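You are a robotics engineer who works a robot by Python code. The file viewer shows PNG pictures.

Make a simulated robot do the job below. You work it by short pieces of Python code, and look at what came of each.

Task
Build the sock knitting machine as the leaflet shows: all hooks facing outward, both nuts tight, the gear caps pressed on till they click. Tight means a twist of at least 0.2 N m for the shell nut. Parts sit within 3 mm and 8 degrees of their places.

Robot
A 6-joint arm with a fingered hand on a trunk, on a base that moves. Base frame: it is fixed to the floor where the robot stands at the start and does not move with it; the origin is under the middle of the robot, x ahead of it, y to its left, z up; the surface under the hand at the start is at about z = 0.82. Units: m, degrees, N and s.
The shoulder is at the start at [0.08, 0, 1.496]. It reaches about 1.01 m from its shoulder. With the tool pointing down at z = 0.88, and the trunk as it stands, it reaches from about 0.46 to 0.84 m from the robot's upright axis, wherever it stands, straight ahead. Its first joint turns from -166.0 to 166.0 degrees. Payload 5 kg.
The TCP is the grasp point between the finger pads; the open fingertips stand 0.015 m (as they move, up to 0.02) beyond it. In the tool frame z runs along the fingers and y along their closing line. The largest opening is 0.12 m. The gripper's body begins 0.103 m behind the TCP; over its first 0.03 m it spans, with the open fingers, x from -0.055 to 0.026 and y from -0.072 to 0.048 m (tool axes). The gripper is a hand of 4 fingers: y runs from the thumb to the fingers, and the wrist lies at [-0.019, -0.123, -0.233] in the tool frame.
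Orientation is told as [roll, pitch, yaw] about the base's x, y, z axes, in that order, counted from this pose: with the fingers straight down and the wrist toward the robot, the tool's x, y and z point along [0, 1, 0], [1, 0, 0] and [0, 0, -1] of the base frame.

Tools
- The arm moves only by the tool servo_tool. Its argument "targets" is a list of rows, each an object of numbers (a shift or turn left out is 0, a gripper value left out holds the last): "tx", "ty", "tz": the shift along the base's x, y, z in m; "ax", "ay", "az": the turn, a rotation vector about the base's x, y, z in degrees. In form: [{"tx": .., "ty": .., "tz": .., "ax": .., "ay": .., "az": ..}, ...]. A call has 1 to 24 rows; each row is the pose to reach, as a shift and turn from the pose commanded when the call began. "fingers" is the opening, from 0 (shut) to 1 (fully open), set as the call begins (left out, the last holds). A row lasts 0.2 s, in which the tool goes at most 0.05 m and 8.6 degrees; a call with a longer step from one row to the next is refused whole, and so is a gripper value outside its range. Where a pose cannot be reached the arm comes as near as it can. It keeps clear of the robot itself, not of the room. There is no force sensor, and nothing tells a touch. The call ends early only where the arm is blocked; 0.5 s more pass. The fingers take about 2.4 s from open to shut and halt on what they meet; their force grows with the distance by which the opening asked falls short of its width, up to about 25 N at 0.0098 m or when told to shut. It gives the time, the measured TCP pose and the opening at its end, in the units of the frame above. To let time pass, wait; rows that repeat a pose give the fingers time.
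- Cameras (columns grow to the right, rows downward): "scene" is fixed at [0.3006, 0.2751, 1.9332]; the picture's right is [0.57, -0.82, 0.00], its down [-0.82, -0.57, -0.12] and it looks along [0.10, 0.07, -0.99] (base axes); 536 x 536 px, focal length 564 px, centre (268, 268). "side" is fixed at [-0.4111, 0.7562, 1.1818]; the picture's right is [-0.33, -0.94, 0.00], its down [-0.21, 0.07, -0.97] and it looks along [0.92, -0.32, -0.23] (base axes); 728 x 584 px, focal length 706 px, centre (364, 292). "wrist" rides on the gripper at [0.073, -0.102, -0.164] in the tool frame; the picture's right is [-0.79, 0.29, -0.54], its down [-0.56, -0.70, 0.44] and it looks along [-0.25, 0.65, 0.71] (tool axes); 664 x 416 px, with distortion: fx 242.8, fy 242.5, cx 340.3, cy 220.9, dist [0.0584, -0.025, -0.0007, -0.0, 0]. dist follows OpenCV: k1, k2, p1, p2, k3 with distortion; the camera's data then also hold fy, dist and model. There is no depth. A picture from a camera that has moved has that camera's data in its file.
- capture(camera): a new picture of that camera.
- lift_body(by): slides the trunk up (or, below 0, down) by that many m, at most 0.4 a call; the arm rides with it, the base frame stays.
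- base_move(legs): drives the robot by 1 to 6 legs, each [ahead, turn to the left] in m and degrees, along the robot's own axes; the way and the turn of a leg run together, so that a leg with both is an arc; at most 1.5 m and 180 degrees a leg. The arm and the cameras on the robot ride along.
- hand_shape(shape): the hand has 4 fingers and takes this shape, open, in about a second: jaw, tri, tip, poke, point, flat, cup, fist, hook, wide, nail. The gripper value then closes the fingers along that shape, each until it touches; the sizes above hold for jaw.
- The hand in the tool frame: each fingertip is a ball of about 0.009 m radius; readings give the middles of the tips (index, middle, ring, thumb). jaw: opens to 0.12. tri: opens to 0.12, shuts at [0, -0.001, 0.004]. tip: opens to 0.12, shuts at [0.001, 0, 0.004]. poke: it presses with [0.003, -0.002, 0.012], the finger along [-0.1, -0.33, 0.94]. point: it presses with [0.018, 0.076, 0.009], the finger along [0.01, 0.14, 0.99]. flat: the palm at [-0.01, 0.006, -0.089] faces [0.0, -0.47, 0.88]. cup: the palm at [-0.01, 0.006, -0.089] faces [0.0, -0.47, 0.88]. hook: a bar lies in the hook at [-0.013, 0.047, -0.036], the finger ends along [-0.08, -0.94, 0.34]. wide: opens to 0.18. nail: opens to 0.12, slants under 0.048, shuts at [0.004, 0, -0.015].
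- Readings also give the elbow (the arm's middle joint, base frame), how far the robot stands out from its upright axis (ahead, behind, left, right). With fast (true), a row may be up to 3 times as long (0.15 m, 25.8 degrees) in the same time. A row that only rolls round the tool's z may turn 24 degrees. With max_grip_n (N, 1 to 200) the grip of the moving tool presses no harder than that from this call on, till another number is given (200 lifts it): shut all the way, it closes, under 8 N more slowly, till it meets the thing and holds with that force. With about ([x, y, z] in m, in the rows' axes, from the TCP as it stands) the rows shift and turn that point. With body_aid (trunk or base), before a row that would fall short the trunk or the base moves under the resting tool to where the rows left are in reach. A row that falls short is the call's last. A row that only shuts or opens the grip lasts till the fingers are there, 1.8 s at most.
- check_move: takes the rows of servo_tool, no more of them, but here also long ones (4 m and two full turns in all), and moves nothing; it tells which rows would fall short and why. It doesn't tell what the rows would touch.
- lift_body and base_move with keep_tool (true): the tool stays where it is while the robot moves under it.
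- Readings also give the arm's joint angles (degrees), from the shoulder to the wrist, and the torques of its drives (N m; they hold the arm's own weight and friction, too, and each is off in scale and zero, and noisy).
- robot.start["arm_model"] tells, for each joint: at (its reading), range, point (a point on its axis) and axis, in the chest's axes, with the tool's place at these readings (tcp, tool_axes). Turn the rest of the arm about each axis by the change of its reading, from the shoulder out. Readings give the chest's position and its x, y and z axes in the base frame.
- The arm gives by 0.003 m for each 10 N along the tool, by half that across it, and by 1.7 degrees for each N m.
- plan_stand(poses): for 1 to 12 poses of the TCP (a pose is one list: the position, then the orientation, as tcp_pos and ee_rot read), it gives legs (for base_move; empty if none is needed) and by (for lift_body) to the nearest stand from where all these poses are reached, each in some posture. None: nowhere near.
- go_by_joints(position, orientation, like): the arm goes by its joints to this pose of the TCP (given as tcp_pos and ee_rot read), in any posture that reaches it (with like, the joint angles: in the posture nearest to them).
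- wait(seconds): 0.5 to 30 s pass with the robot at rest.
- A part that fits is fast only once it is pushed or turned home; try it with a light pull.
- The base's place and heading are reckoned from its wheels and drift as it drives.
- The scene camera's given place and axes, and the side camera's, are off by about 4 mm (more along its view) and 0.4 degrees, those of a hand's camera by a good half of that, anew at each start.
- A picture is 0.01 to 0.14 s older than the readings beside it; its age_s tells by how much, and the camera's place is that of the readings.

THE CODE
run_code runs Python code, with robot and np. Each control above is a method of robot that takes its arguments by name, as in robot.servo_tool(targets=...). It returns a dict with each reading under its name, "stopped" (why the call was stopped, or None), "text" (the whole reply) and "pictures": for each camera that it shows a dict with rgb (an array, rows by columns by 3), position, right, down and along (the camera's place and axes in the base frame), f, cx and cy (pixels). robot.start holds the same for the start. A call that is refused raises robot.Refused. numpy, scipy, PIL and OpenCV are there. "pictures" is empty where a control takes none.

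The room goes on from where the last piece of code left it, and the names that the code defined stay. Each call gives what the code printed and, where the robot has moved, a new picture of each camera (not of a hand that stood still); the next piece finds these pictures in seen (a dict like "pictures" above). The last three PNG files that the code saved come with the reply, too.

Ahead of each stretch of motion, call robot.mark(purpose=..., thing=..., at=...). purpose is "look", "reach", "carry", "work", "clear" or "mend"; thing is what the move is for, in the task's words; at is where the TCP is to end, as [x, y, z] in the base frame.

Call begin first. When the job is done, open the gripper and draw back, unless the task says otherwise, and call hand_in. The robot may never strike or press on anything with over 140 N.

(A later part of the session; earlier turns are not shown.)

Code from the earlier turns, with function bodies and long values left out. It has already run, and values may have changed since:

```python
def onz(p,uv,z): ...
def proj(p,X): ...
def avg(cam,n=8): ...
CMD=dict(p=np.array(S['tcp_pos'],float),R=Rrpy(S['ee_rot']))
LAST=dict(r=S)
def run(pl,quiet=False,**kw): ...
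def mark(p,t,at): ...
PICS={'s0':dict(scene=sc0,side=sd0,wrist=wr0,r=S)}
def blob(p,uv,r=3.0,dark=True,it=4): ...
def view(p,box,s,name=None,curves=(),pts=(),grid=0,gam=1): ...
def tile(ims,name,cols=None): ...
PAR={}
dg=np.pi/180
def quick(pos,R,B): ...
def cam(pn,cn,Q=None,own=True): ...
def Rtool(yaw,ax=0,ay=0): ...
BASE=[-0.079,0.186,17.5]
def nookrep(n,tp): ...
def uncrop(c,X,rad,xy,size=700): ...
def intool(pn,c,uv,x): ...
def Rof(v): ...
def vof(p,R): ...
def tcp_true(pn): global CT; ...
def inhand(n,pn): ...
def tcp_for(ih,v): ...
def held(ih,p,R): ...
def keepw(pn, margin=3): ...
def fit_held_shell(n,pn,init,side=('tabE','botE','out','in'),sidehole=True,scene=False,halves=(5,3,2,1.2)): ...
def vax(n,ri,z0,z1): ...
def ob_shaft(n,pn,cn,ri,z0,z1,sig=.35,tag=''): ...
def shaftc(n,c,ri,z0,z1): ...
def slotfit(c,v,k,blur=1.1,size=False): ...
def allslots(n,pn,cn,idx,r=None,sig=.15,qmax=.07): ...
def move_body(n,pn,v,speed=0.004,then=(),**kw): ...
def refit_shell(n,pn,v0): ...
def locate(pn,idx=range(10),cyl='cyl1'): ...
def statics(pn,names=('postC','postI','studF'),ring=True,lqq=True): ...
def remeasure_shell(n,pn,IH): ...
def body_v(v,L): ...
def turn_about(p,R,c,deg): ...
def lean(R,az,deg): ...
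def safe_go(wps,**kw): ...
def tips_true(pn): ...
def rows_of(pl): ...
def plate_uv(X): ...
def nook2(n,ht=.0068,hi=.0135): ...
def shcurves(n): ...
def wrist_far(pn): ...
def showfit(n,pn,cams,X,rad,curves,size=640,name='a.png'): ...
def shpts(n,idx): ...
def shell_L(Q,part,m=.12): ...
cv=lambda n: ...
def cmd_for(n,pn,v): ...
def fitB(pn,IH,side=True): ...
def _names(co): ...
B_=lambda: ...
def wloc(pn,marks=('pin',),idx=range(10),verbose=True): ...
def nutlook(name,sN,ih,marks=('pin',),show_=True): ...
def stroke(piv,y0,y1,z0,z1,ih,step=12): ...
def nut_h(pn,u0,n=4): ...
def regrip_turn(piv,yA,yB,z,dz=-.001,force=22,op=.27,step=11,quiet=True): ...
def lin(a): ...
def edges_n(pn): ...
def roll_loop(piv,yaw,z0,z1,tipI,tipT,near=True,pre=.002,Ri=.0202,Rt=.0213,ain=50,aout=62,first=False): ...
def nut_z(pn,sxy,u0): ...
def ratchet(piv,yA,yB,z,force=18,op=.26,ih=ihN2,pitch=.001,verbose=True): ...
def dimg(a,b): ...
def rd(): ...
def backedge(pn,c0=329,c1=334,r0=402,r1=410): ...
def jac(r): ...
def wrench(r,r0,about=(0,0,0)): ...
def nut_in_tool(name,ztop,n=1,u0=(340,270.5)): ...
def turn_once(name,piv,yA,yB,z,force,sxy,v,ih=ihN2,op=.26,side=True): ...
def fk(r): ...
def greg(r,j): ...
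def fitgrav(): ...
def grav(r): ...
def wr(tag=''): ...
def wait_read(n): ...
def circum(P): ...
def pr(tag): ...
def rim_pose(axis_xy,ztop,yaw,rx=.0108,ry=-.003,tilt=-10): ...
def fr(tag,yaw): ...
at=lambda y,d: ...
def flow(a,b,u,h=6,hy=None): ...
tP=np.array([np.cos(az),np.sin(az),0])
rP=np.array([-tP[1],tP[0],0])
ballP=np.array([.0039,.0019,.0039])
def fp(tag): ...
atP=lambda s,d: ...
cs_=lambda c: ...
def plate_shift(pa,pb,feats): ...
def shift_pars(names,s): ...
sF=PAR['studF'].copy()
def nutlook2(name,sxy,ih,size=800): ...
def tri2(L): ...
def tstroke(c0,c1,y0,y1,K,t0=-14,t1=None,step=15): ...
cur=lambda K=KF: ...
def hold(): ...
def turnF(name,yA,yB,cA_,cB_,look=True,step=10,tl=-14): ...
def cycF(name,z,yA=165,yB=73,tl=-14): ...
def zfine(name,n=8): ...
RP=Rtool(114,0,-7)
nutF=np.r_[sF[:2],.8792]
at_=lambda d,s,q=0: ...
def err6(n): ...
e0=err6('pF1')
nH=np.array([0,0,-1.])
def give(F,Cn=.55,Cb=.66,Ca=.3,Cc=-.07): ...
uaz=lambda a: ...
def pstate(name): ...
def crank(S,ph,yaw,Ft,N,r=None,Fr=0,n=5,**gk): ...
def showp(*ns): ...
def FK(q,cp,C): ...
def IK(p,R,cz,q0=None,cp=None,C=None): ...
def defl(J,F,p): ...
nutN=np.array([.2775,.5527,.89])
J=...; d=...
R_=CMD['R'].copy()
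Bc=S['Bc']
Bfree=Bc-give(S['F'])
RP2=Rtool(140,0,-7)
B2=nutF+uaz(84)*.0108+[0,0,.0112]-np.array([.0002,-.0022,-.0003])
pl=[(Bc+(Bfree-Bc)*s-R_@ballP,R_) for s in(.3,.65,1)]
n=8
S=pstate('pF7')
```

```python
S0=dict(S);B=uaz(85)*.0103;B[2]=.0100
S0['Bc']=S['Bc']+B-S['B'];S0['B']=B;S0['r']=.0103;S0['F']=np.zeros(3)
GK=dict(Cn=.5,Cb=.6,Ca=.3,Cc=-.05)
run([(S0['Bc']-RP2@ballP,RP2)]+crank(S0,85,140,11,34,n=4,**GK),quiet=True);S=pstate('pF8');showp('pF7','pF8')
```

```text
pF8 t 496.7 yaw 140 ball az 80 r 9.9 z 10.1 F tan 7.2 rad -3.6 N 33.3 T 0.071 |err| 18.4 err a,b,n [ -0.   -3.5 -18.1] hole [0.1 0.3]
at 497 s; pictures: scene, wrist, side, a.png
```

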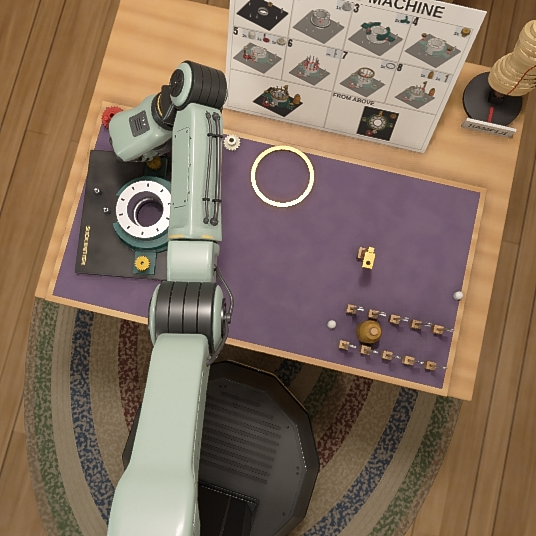

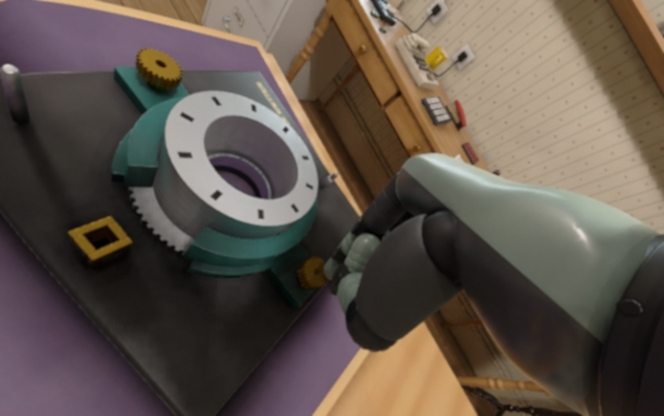

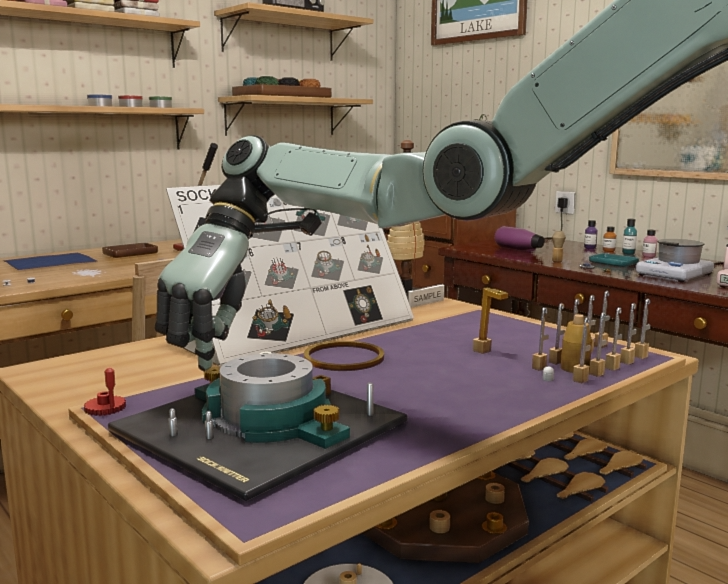

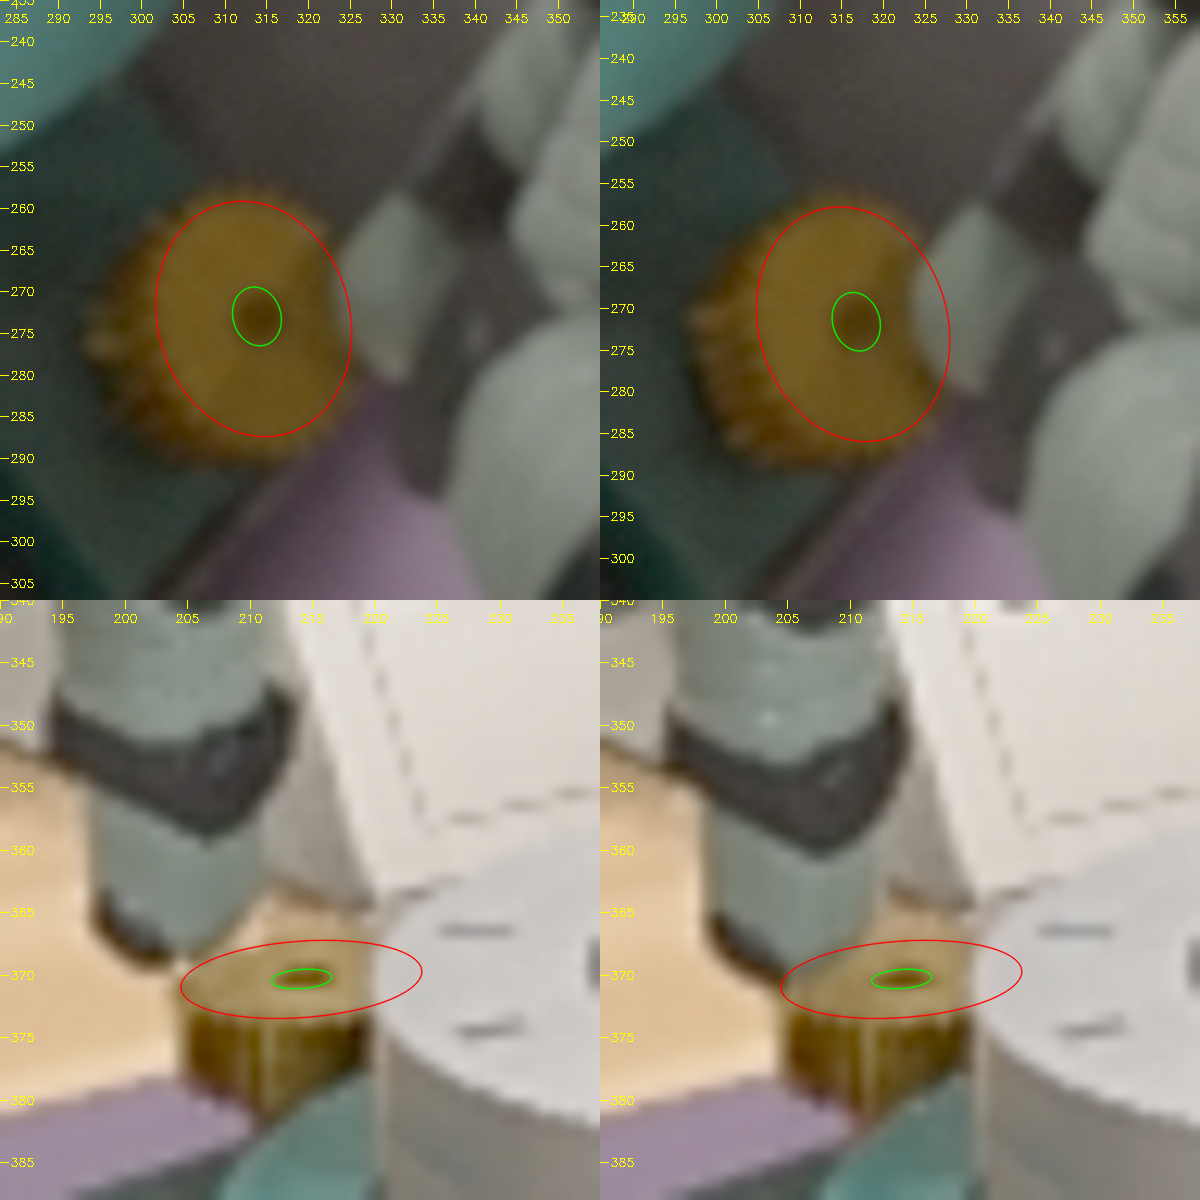

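```python
run(crank(S,S['ph']-2,140,16,44,Fr=0,n=3,**GK),quiet=True);S=pstate('pF9');showp('pF8','pF9')
```

```text
pF9 t 497.8 yaw 140 ball az 70 r 9.8 z 9.6 F tan 12.5 rad -0.3 N 40.4 T 0.123 |err| 22.1 err a,b,n [ -0.4  -5.  -21.5] hole [0.6 0.5]
at 498 s; pictures: scene, wrist, side, a.png
```

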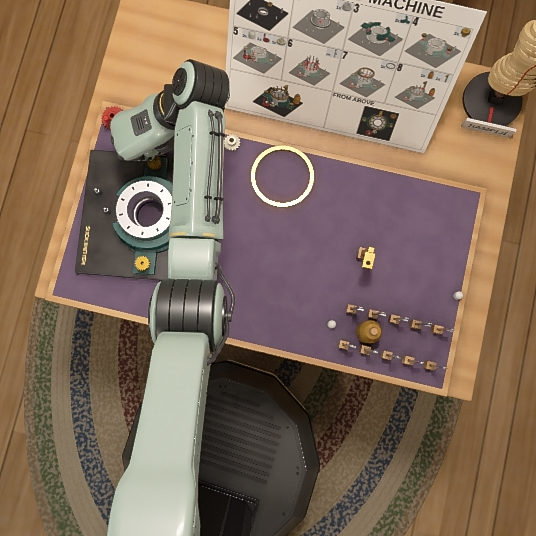

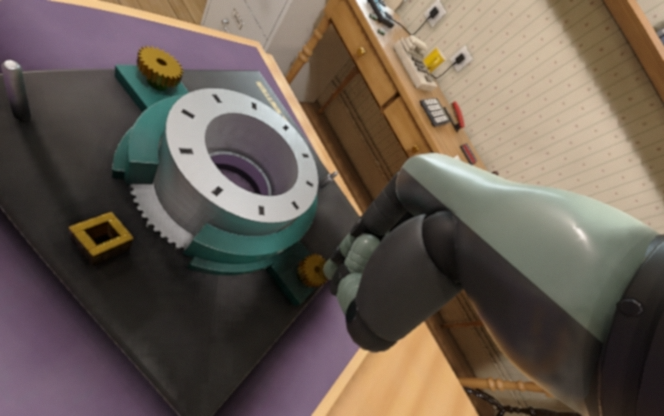

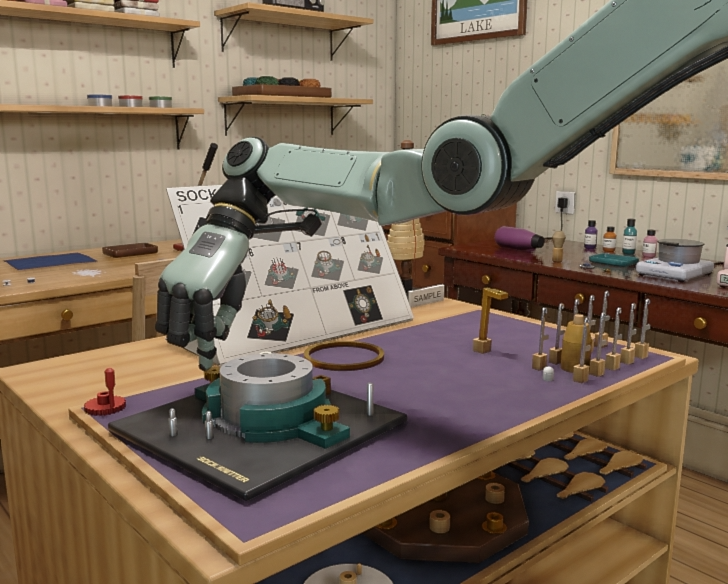

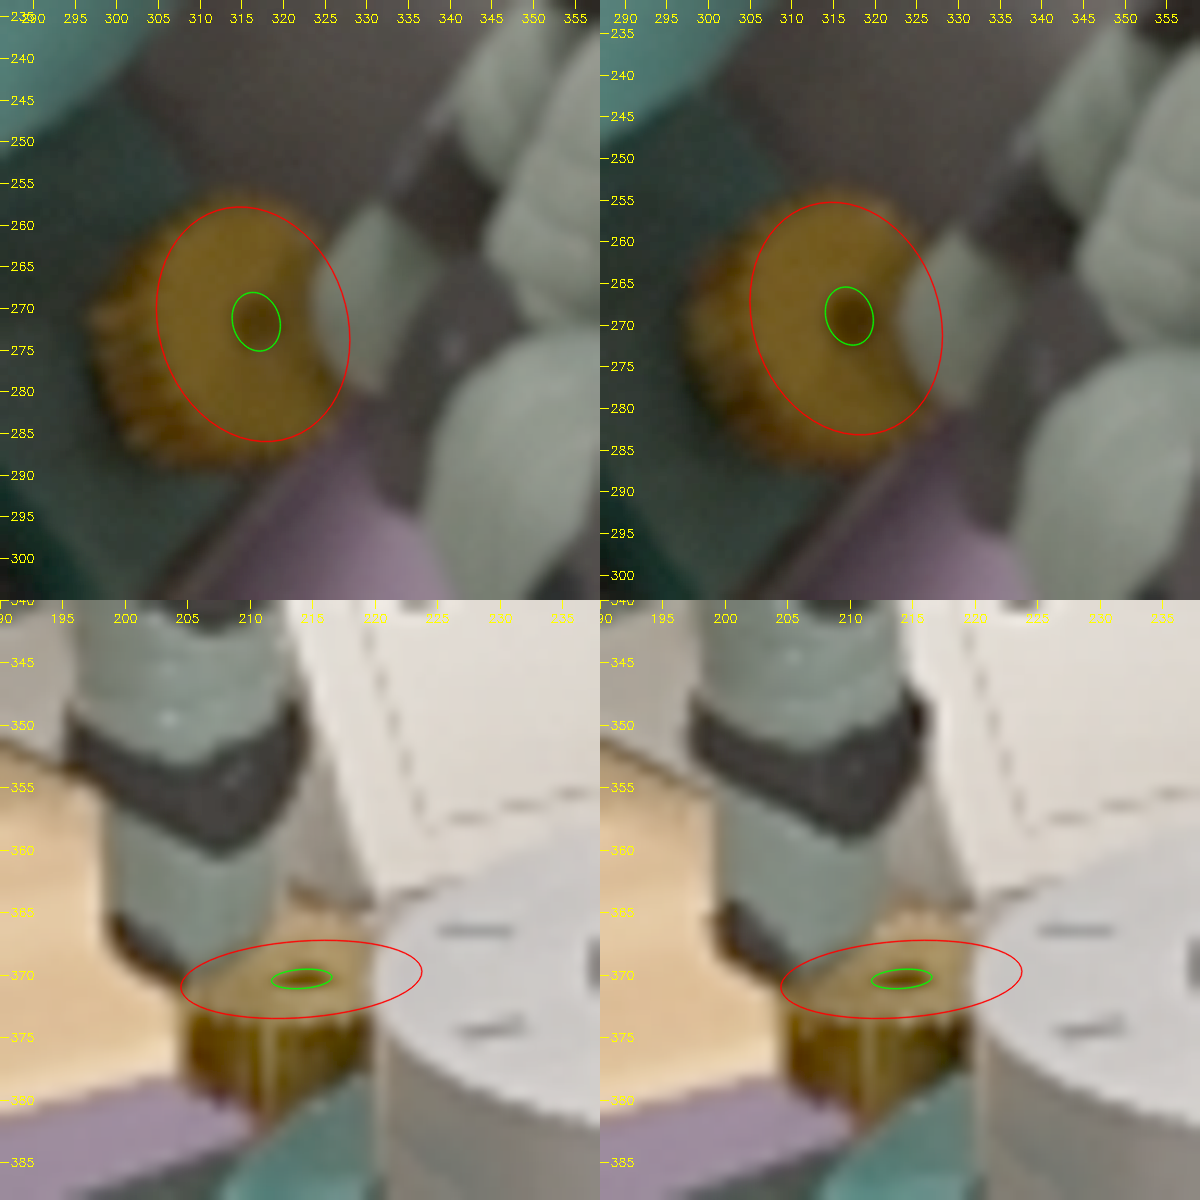

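```python
run(crank(S,S['ph']-4,138,20,51,Fr=1,n=3,**GK),quiet=True);S=pstate('pF10');showp('pF9','pF10')
```

```text
pF10 t 498.8 yaw 138 ball az 46 r 10.0 z 9.3 F tan 13.2 rad 6.7 N 49.1 T 0.132 |err| 28.3 err a,b,n [ -1.3  -6.6 -27.5] hole [-0.   0.3]
at 499 s; pictures: scene, wrist, side, a.png
```

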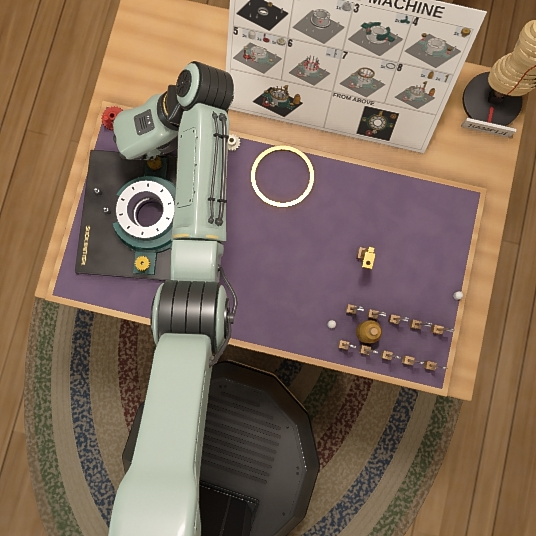

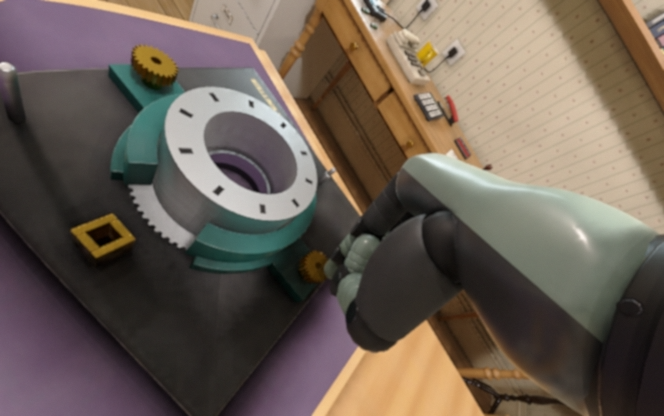

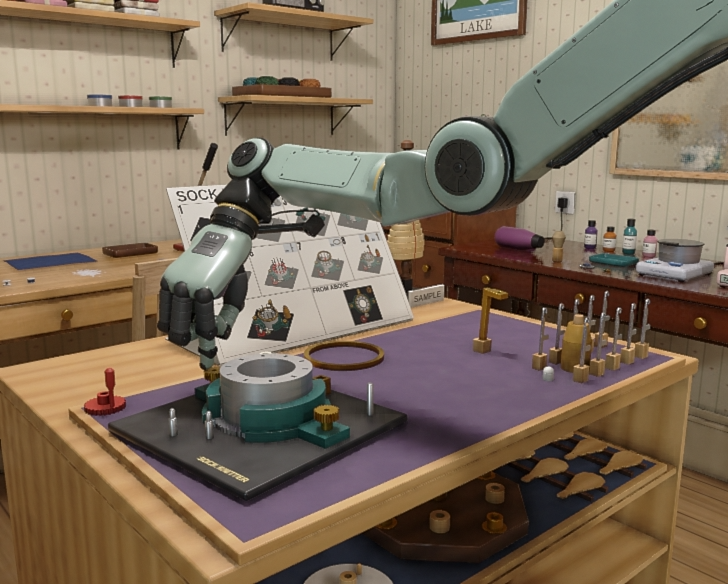

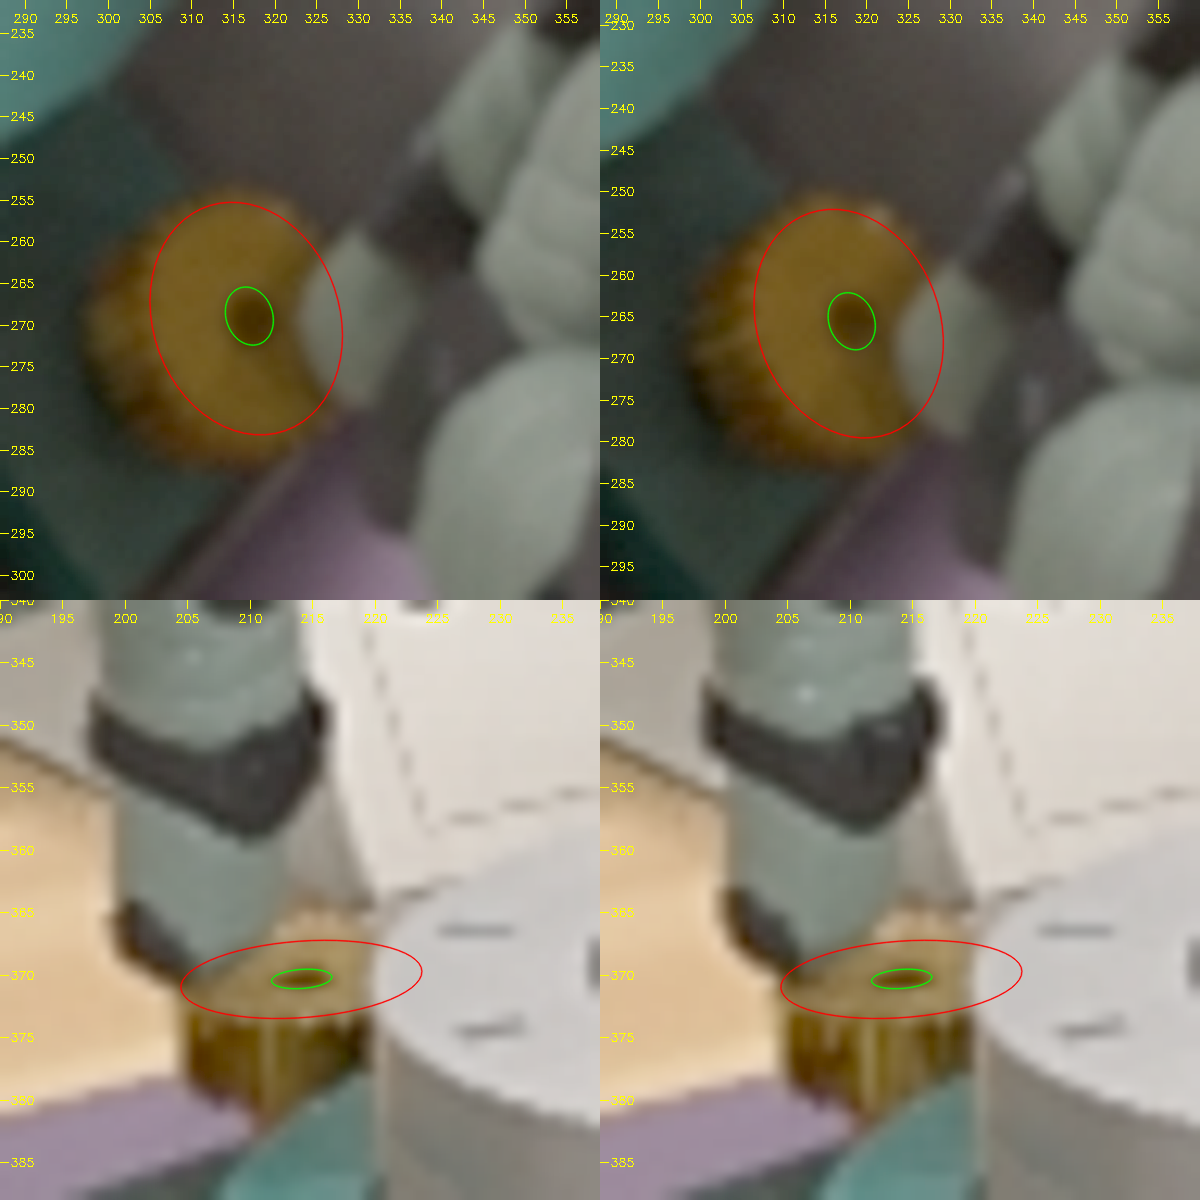

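```python
def zof(name,sxy,u0):
    u=blob(PICS[name]['side'],np.array(u0,float),3.2);c=cam(name,'side');zs=np.linspace(.87,.89,201);v=proj(c,np.c_[np.tile(sxy[:2],(201,1)),zs])[:,1];return np.round(u,2),round(float(np.interp(-u[1],-v,zs)),5)
PICS['pF10']['side']=avg('side',6)
for n in('F14','F15','F16a','F16b','pF0','pF1','pF2','pF3','pF4','pF5','pF6','pF7','pF8','pF9','pF10'): print(n,zof(n,sF,(214.4,370.3)),zof(n,np.array([.2775,.5527]),(326.3,411.5)))
ns=('F16b','pF0','pF1','pF2','pF3','pF4','pF5','pF6','pF7','pF8','pF9','pF10')
tile([view(PICS[n]['side'],(202,365,224,384),22,gam=.6) for n in ns],'a.png',4)
```

```text
F14 (array([214.41, 369.92]), 0.87973) (array([326.51, 409.82]), 0.87896)
F15 (array([214.72, 370.09]), 0.8795) (array([326.53, 409.82]), 0.87896)
F16a (array([214.51, 370.3 ]), 0.87922) (array([326.57, 409.94]), 0.87882)
F16b (array([214.52, 370.3 ]), 0.87922) (array([326.61, 409.9 ]), 0.87886)
pF0 (array([214.52, 370.24]), 0.8793) (array([326.56, 409.84]), 0.87894)
pF1 (array([214.28, 370.27]), 0.87926) (array([326.55, 409.83]), 0.87894)
pF2 (array([214.41, 370.35]), 0.87915) (array([326.64, 409.93]), 0.87883)
pF3 (array([214.33, 370.34]), 0.87916) (array([326.62, 409.93]), 0.87883)
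pF4 (array([214.24, 370.41]), 0.87907) (array([326.63, 409.93]), 0.87883)
pF5 (array([214.17, 370.29]), 0.87923) (array([326.59, 409.91]), 0.87885)
pF6 (array([214.29, 370.3 ]), 0.87921) (array([326.5 , 409.89]), 0.87887)
pF7 (array([214.48, 370.18]), 0.87937) (array([326.5 , 409.81]), 0.87897)
pF8 (array([214.31, 370.31]), 0.8792) (array([326.52, 409.89]), 0.87887)
pF9 (array([214.28, 370.35]), 0.87914) (array([326.52, 409.9 ]), 0.87887)
pF10 (array([214.2 , 370.33]), 0.87918) (array([326.53, 409.9 ]), 0.87887)
at 499 s; pictures: a.png
```

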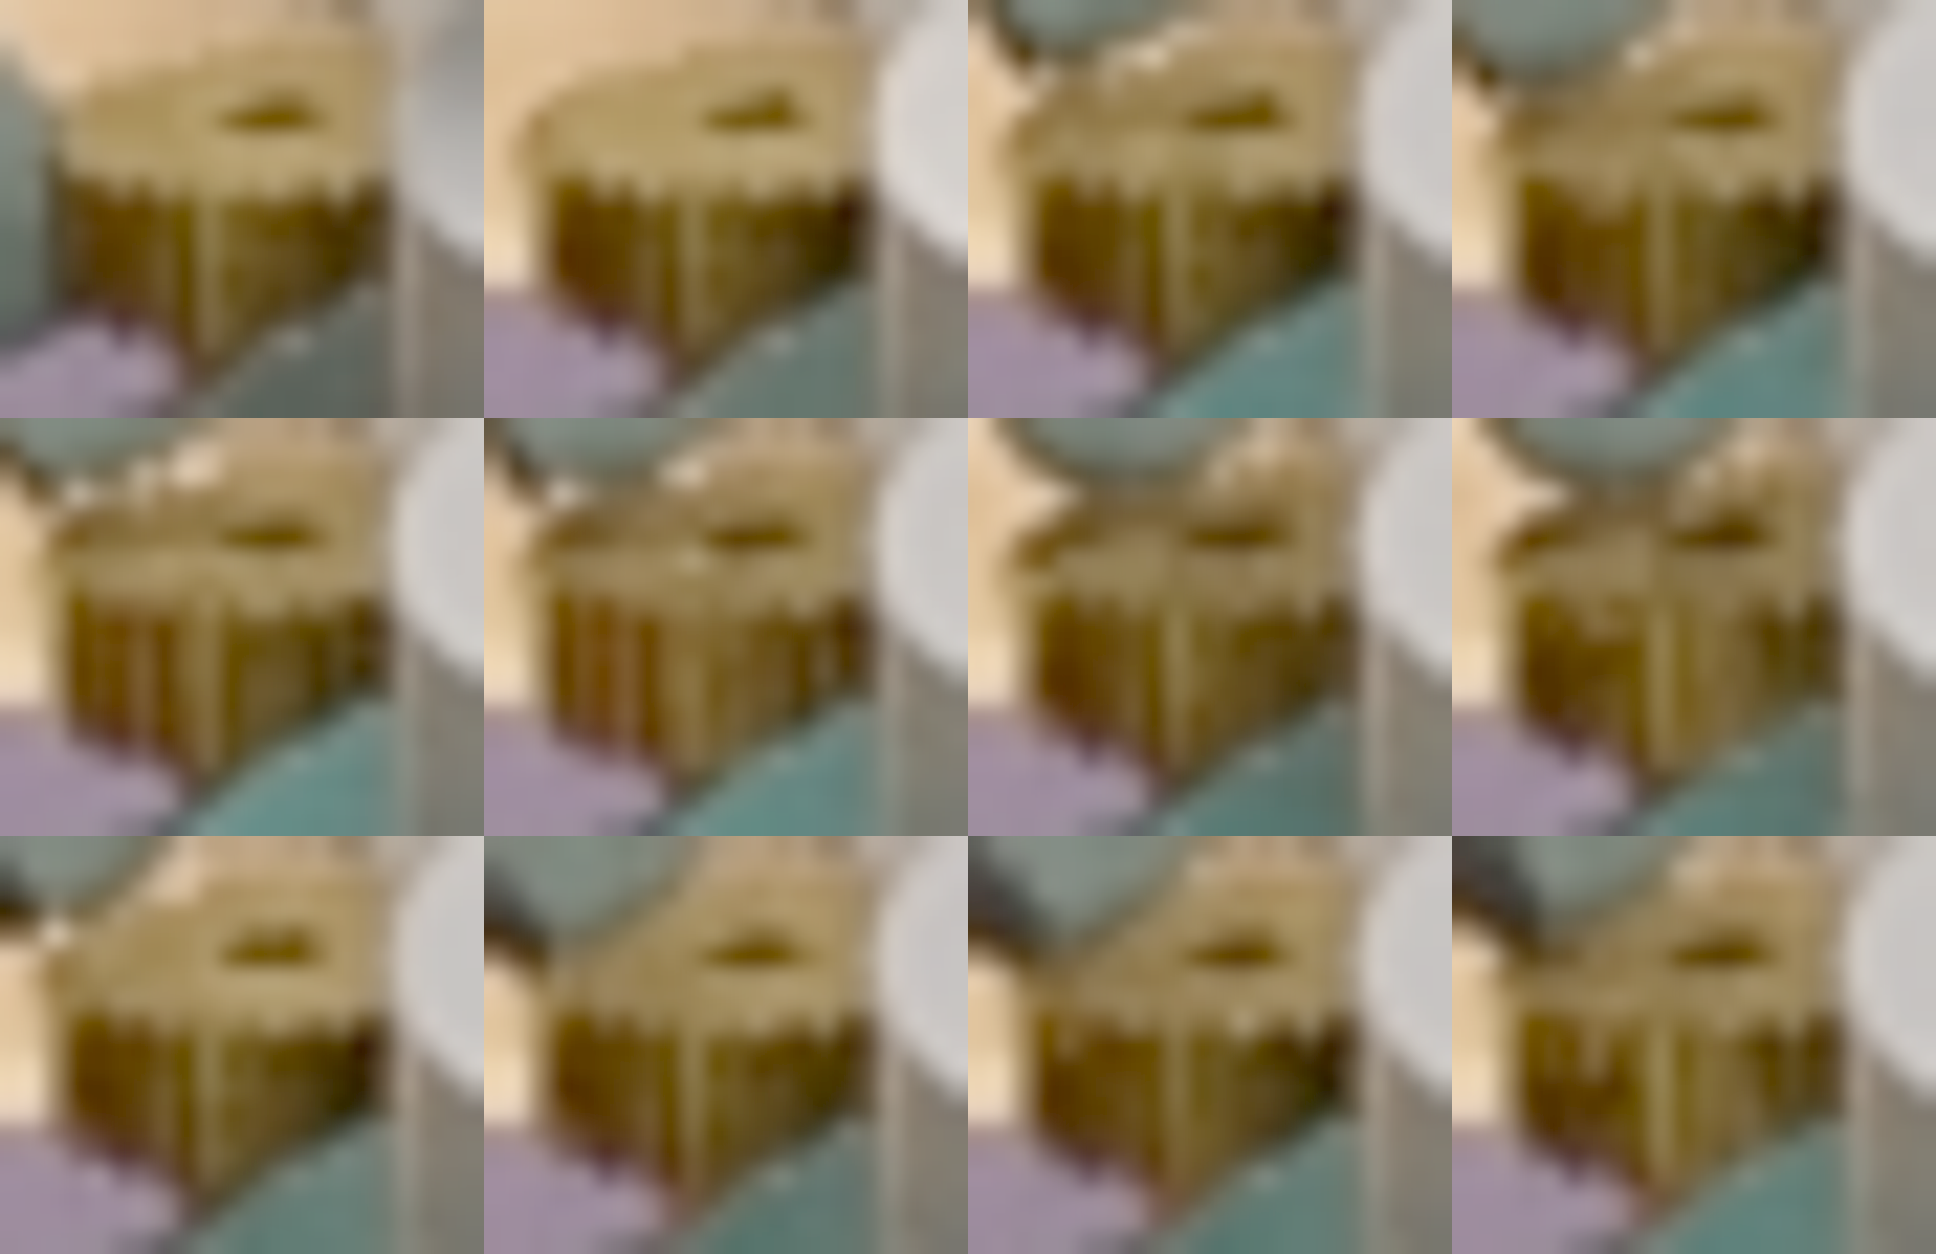

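```python
from scipy.ndimage import map_coordinates,gaussian_filter1d
def knurl(pn,cn,ctr,az,r=.0128,dz=0):
    c=cam(pn,cn);a=c['rgb'].astype(float).sum(2)
    P=ctr+np.c_[np.cos(az*dg),np.sin(az*dg),0*az]*r+[0,0,dz];u=proj(c,P)
    v=map_coordinates(a,[u[:,1]-.5,u[:,0]-.5],order=3);return v-gaussian_filter1d(v,8)
names=('pF0','pF1','pF2','pF3','pF4','pF5','pF6','pF7','pF8','pF9','pF10')
SP={}
for n in names:
    if 'w_'+n not in PAR: wloc(n,(),verbose=False)
    c=cam(n,'wrist');u=blob(c,proj(c,nutF),3);nw=onz(c,u,.8792);d=c['position']-nw;a0=np.degrees(np.arctan2(d[1],d[0]))
    az=np.arange(a0-65,a0+65,1.);win=np.hanning(len(az));SP[n]=[]
    for k in range(16,33):
        SP[n].append([np.sum(knurl(n,'wrist',nw,az,r,dz)*win*np.exp(-1j*k*az*dg))/win.sum() for r,dz in((.0128,0),(.013,-.003),(.013,-.006))])
    SP[n]=np.array(SP[n])
pw=np.mean([np.abs(SP[n]) for n in names],0);print(np.round(pw.T,1))
k=int(np.argmax(pw[:,0]));K=16+k;print('teeth',K)
for n in names: print(n,np.round(np.abs(SP[n][k]),1),np.round((-np.angle(SP[n][k])/K/dg)%(360/K),1))
```

```text
[[0.9 1.  1.  0.9 0.8 1.4 2.4 3.5 4.1 4.2 3.7 2.8 1.9 1.2 0.7 0.5 0.4]
 [1.4 1.6 1.6 1.5 1.3 1.2 1.1 1.1 1.1 1.1 1.  1.  1.1 1.1 1.  0.8 0.7]
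 [1.9 2.3 2.8 3.  2.9 2.5 1.8 1.1 0.8 1.  1.2 1.3 1.2 1.1 0.9 0.7 0.6]]
teeth 25
pF0 [5.4 2.1 1.5] [4.9 5.1 3.7]
pF1 [3.6 1.1 1.4] [6.2 4.4 3.2]
pF2 [4.3 0.7 0.4] [5.7 6.5 7.1]
pF3 [4.8 1.4 0.9] [ 1.6  0.5 13.5]
pF4 [4.2 1.3 1.2] [ 0.3 12.  13.2]
pF5 [4.3 0.5 0.7] [ 2.1 13.6  1.4]
pF6 [3.4 1.  1.3] [3.4 1.8 2.3]
pF7 [3.9 0.1 0.6] [ 5.6  1.9 10.2]
pF8 [4.1 1.5 0.6] [6.3 6.4 7. ]
pF9 [3.8 0.6 1. ] [4.1 2.7 2.6]
pF10 [4.2 1.2 0.8] [5.6 8.  7.6]
at 499 s; pictures: none, as the robot has not moved
```

```python
def phase(n,K=24):
    c=cam(n,'wrist');u=blob(c,proj(c,nutF),3);nw=onz(c,u,.8792);d=c['position']-nw;a0=np.degrees(np.arctan2(d[1],d[0]))
    az=np.arange(a0-65,a0+65,1.);win=np.hanning(len(az));z=np.sum(knurl(n,'wrist',nw,az)*win*np.exp(-1j*K*az*dg))/win.sum()
    return round(abs(z),1),round((-np.angle(z)/K/dg)%(360/K),1),np.round(u,2).tolist()
for n in names: print(n,phase(n),np.round(np.array(PICS[n]['r']['fingertips'][0])*1e3,1),PICS[n]['r']['joint torques'])
LAST['r']=robot.wait(seconds=1.5);S=pstate('pF11');print(phase('pF11'),LAST['r']['joint torques']);showp('pF10','pF11')
```

```text
pF0 (np.float64(5.2), np.float64(9.7), [295.84, 289.39]) [2.8 3.8 5.6] [-0.33, 25.24, 1.05, 10.15, 1.21, 0.52, 0.09]
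pF1 (np.float64(3.4), np.float64(11.0), [316.92, 271.55]) [3.7 1.5 3.9] [-1.17, 24.21, 0.93, 10.35, 1.17, 0.37, 0.24]
pF2 (np.float64(4.0), np.float64(10.5), [316.27, 272.48]) [4.3 0.2 4. ] [3.45, 13.04, 1.42, 3.0, -2.87, 0.62, -0.35]
pF3 (np.float64(4.9), np.float64(6.2), [314.9, 270.88]) [4.3 0.2 4. ] [5.02, 7.86, 0.99, -1.45, -4.94, 0.42, -0.64]
pF4 (np.float64(4.0), np.float64(4.7), [317.48, 267.2]) [3.7 3.3 5. ] [4.92, 3.48, 0.76, -2.88, -5.94, 0.54, -0.77]
pF5 (np.float64(4.5), np.float64(7.8), [317.9, 273.54]) [4.5 1.5 3.9] [7.11, 0.43, 1.23, -5.05, -6.11, -1.95, -0.87]
pF6 (np.float64(3.2), np.float64(9.3), [318.25, 272.0]) [2.6 2.2 3.6] [9.54, -0.85, 0.79, -5.49, -6.85, -2.18, -1.11]
pF7 (np.float64(4.0), np.float64(9.1), [314.34, 273.21]) [3.5 1.3 4.4] [-0.37, 27.16, 0.85, 9.37, 1.33, -0.23, 0.27]
pF8 (np.float64(3.8), np.float64(9.9), [317.13, 271.7]) [4.3 1.3 3.9] [4.44, 8.29, 1.19, -0.63, -4.68, 0.74, -0.32]
pF9 (np.float64(3.8), np.float64(7.5), [317.53, 269.54]) [3.5 1.  3.5] [6.35, 6.39, 1.2, -1.49, -6.44, 2.02, -0.61]
pF10 (np.float64(4.3), np.float64(9.4), [318.51, 265.46]) [4.  2.3 3.7] [6.94, 1.65, 1.28, -3.06, -8.09, 2.56, -0.94]
pF11 t 500.3 yaw 138 ball az 53 r 9.9 z 9.2 F tan 15.8 rad 4.8 N 48.3 T 0.157 |err| 26.9 err a,b,n [ -1.3  -8.3 -25.6] hole [0.5 0.3]
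(np.float64(5.8), np.float64(7.5), [318.18, 266.71]) [8.14, 2.65, 1.5, -2.74, -8.46, 2.7, -0.9]
at 500 s; pictures: scene, wrist, side, a.png
```

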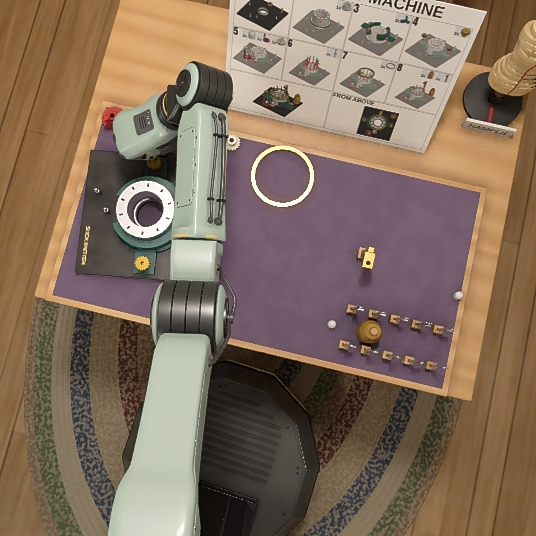

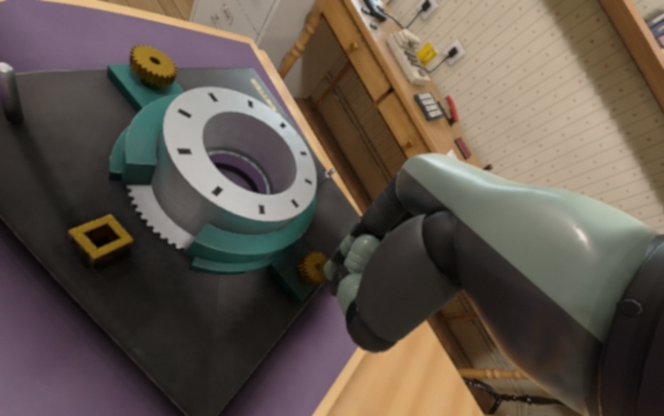

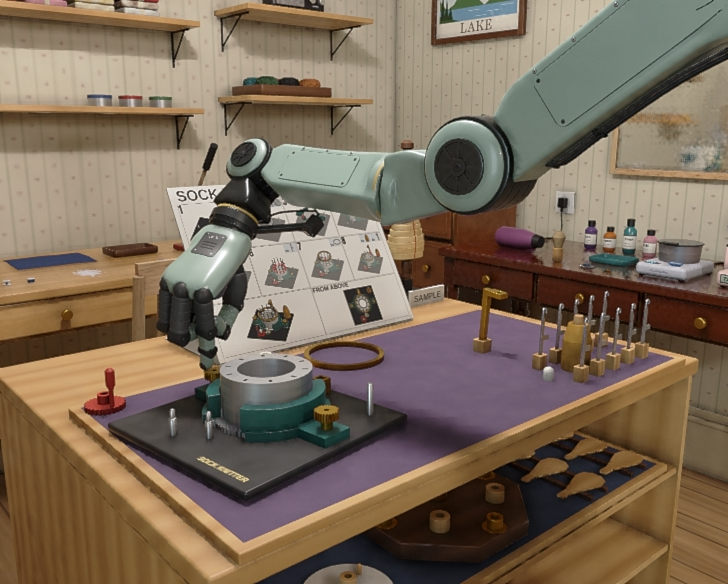

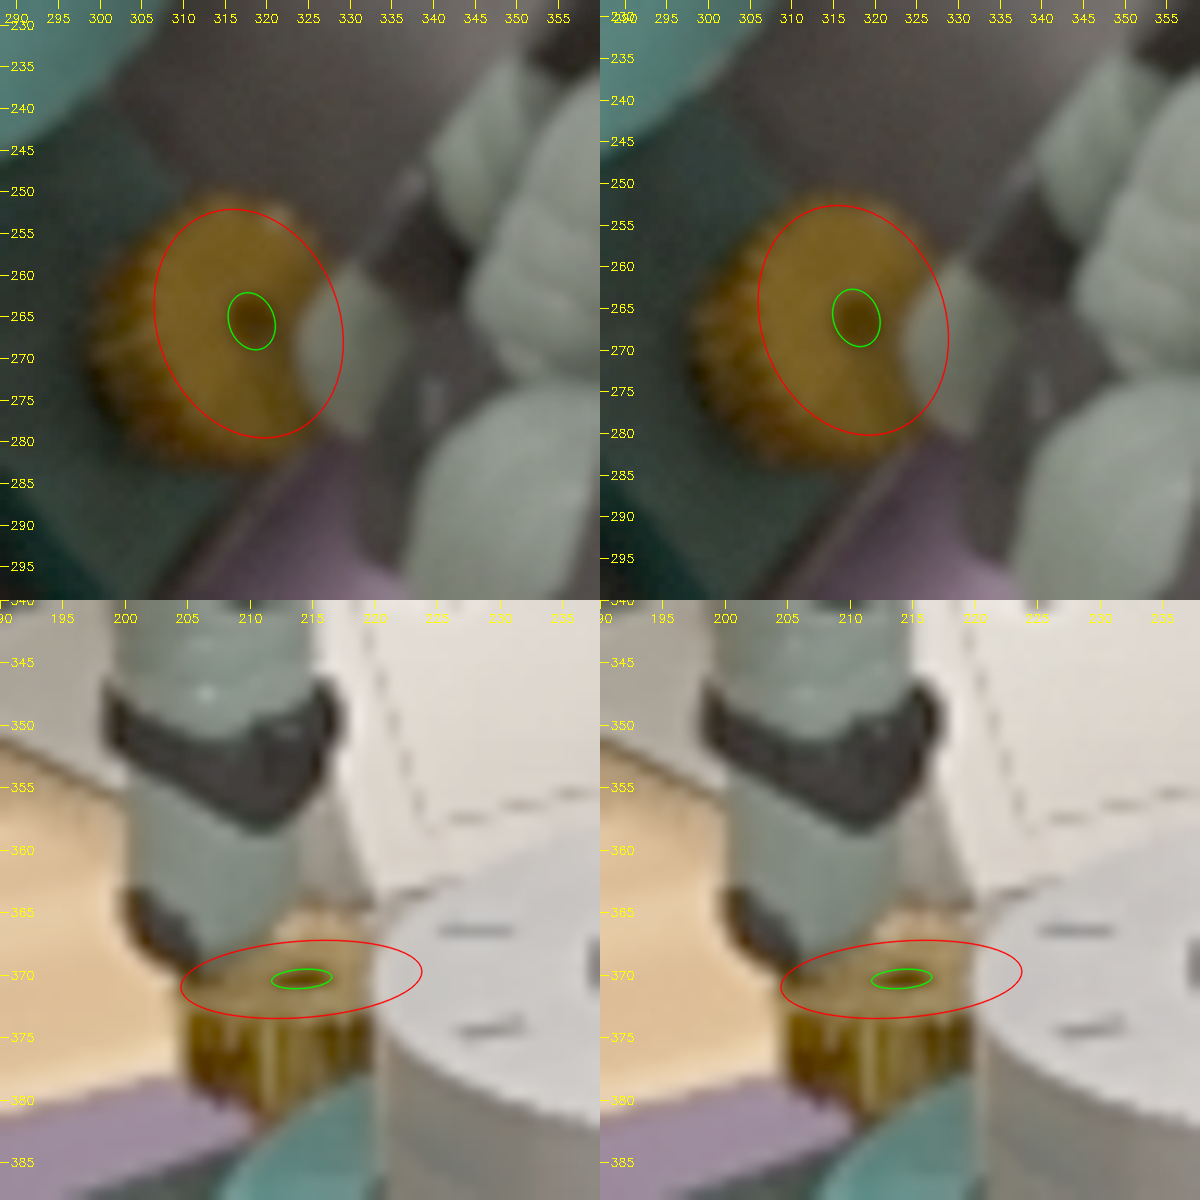

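```python
def nudge(d,n=2):
    p0=CMD['p'].copy();R_=CMD['R'].copy();run([(p0+np.array(d)*1e-3*s,R_) for s in np.arange(1,n+1)/n],quiet=True)
nudge(uaz(-26)*3.5+[0,0,-.3]);S=pstate('pF12');print(phase('pF12'),LAST['r']['joint torques'],LAST['r']['fingertips'][0]);showp('pF11','pF12')
```

```text
pF12 t 501.2 yaw 138 ball az 37 r 10.4 z 9.5 F tan 14.6 rad 10.5 N 48.6 T 0.152 |err| 29.2 err a,b,n [ -2.2  -9.1 -27.7] hole [0.1 0.3]
(np.float64(4.9), np.float64(9.3), [318.83, 263.87]) [9.05, 3.21, 1.01, -2.79, -8.44, 3.17, -1.0] [0.003, 0.0017, 0.0044]
at 501 s; pictures: scene, wrist, side, a.png
```

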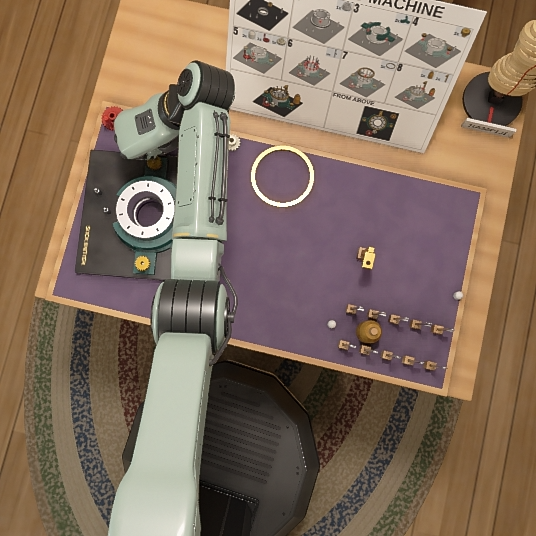

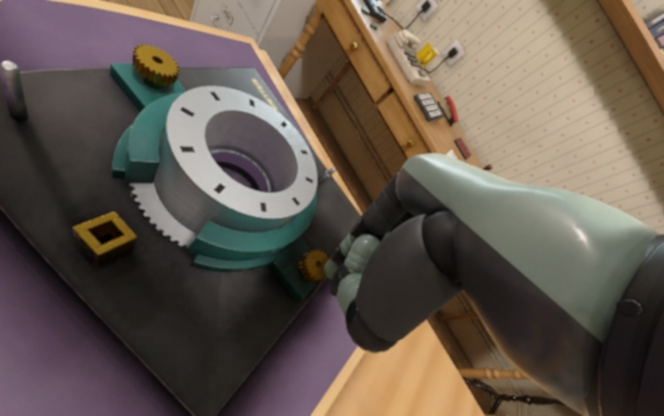

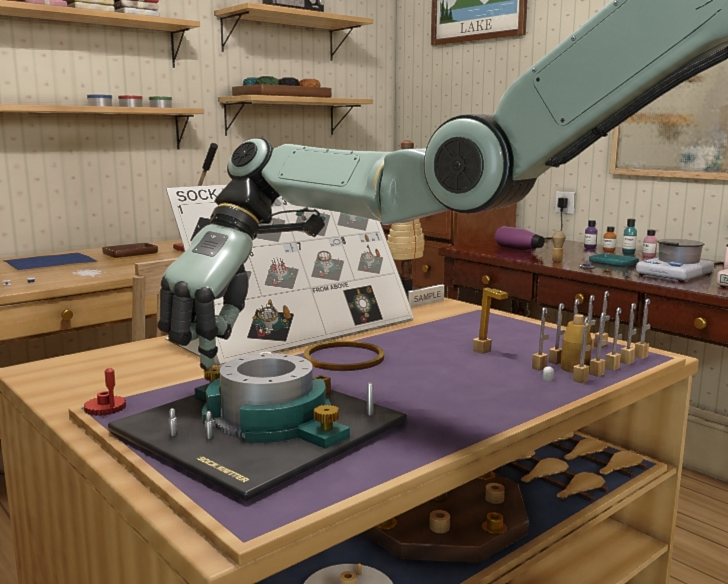

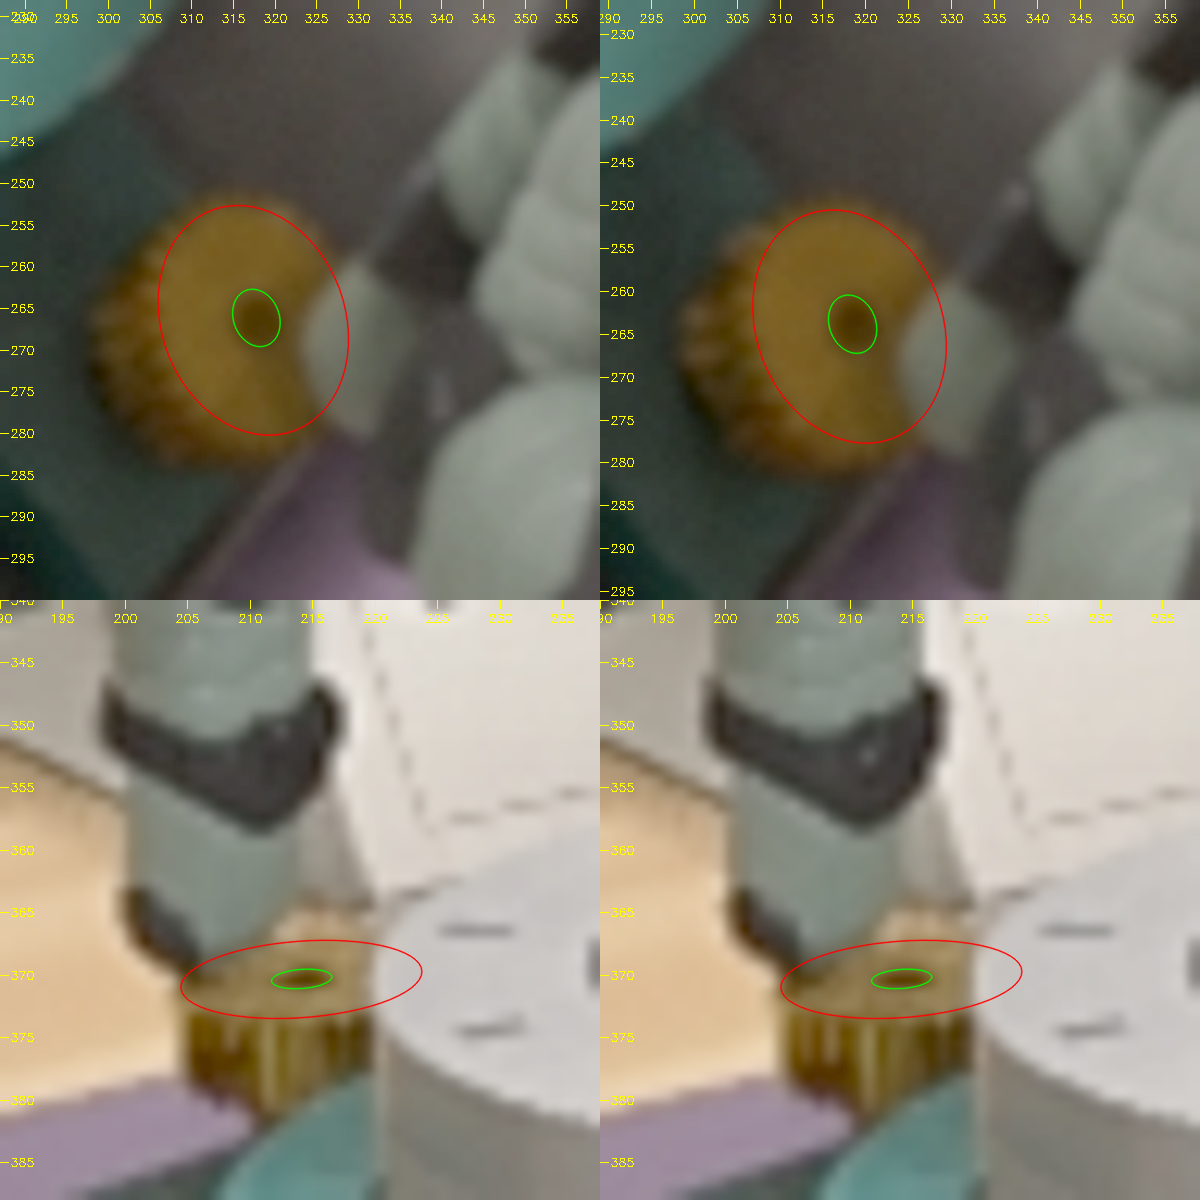

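```python
r=PICS['pF12']['r'];J,t=jac(r);w,_=wrench(r,grav(r));print('pF12',np.round(w[:3],1),np.round(np.array(defl(J,w[:3],t))*1e3,1).tolist(),np.round(-err6('pF12')[:3]*1e3,1))
fd=np.array([-.1,-.33,.94]);p=nutF+[0,0,.01]
for cz in(1.39,1.47):
  for (y,ax,ay) in((140,0,-7),(150,0,-15),(160,0,-15),(150,7,-15),(150,-7,-15),(165,0,-12),(165,0,-20)):
    R=Rtool(y,ax,ay);f=R@fd;q,J,e,P=IK(p,R,cz);o=[]
    for pa in(0,20,40,60):
        F=23*uaz(pa)+61*nH;d=defl(J,F,p)[1];o.append('%d:%.1f/%d°'%(pa,np.linalg.norm(d)*1e3,np.degrees(np.arccos(F@f/np.linalg.norm(F)/np.linalg.norm(f)))))
    print(cz,(y,ax,ay),'finger az %.0f tilt %.0f'%(np.degrees(np.arctan2(f[1],f[0])),np.degrees(np.arccos(-f[2]/np.linalg.norm(f)))),'d',quick(p,R,list(BASE)+[cz])[0],'q6 %.0f e %.3f'%(q[5],e),o)
```

```text
pF12 [ 18.   -4.9 -48.9] [[-3.2, -13.3, -20.3], [1.2, -11.3, -24.3]] [  7.9  -5.  -27.7]
1.39 (140, 0, -7) finger az -7 tilt 23 d 0.699 q6 -101 e 0.000 ['0:29.6/3°', '20:27.4/10°', '40:26.1/17°', '60:26.1/23°']
1.39 (150, 0, -15) finger az 16 tilt 28 d 0.693 q6 -102 e 0.000 ['0:30.1/9°', '20:27.8/7°', '40:26.6/12°', '60:26.5/19°']
1.39 (160, 0, -15) finger az 26 tilt 28 d 0.713 q6 -105 e 0.000 ['0:28.9/12°', '20:26.7/7°', '40:25.4/9°', '60:25.4/15°']
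1.39 (150, 7, -15) finger az 7 tilt 33 d 0.674 q6 -102 e 0.000 ['0:30.3/13°', '20:28.0/13°', '40:26.7/19°', '60:26.7/26°']
1.39 (150, -7, -15) finger az 28 tilt 24 d 0.713 q6 -102 e 0.000 ['0:29.7/10°', '20:27.6/4°', '40:26.4/5°', '60:26.4/12°']
1.39 (165, 0, -12) finger az 27 tilt 26 d 0.731 q6 -105 e 0.000 ['0:27.8/11°', '20:25.5/6°', '40:24.3/7°', '60:24.3/14°']
1.39 (165, 0, -20) finger az 37 tilt 32 d 0.711 q6 -105 e 0.000 ['0:29.3/19°', '20:27.0/13°', '40:25.7/11°', '60:25.7/15°']
1.47 (140, 0, -7) finger az -7 tilt 23 d 0.734 q6 -88 e 0.000 ['0:28.3/3°', '20:25.7/10°', '40:24.2/17°', '60:24.4/23°']
1.47 (150, 0, -15) finger az 16 tilt 28 d 0.728 q6 -90 e 0.000 ['0:28.9/9°', '20:26.2/7°', '40:24.8/12°', '60:25.1/19°']
1.47 (160, 0, -15) finger az 26 tilt 28 d 0.747 q6 -90 e 0.000 ['0:27.0/12°', '20:24.2/7°', '40:22.8/9°', '60:23.1/15°']
1.47 (150, 7, -15) finger az 7 tilt 33 d 0.709 q6 -90 e 0.000 ['0:29.7/13°', '20:26.9/13°', '40:25.4/19°', '60:25.7/26°']
1.47 (150, -7, -15) finger az 28 tilt 24 d 0.749 q6 -87 e 0.000 ['0:27.3/10°', '20:24.7/4°', '40:23.4/5°', '60:23.8/12°']
1.47 (165, 0, -12) finger az 27 tilt 26 d 0.764 q6 -85 e 0.015 ['0:25.0/11°', '20:22.4/6°', '40:21.0/7°', '60:21.1/14°']
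1.47 (165, 0, -20) finger az 37 tilt 32 d 0.746 q6 -91 e 0.000 ['0:27.4/19°', '20:24.7/13°', '40:23.3/11°', '60:23.5/15°']
at 501 s; pictures: none, as the robot has not moved
```

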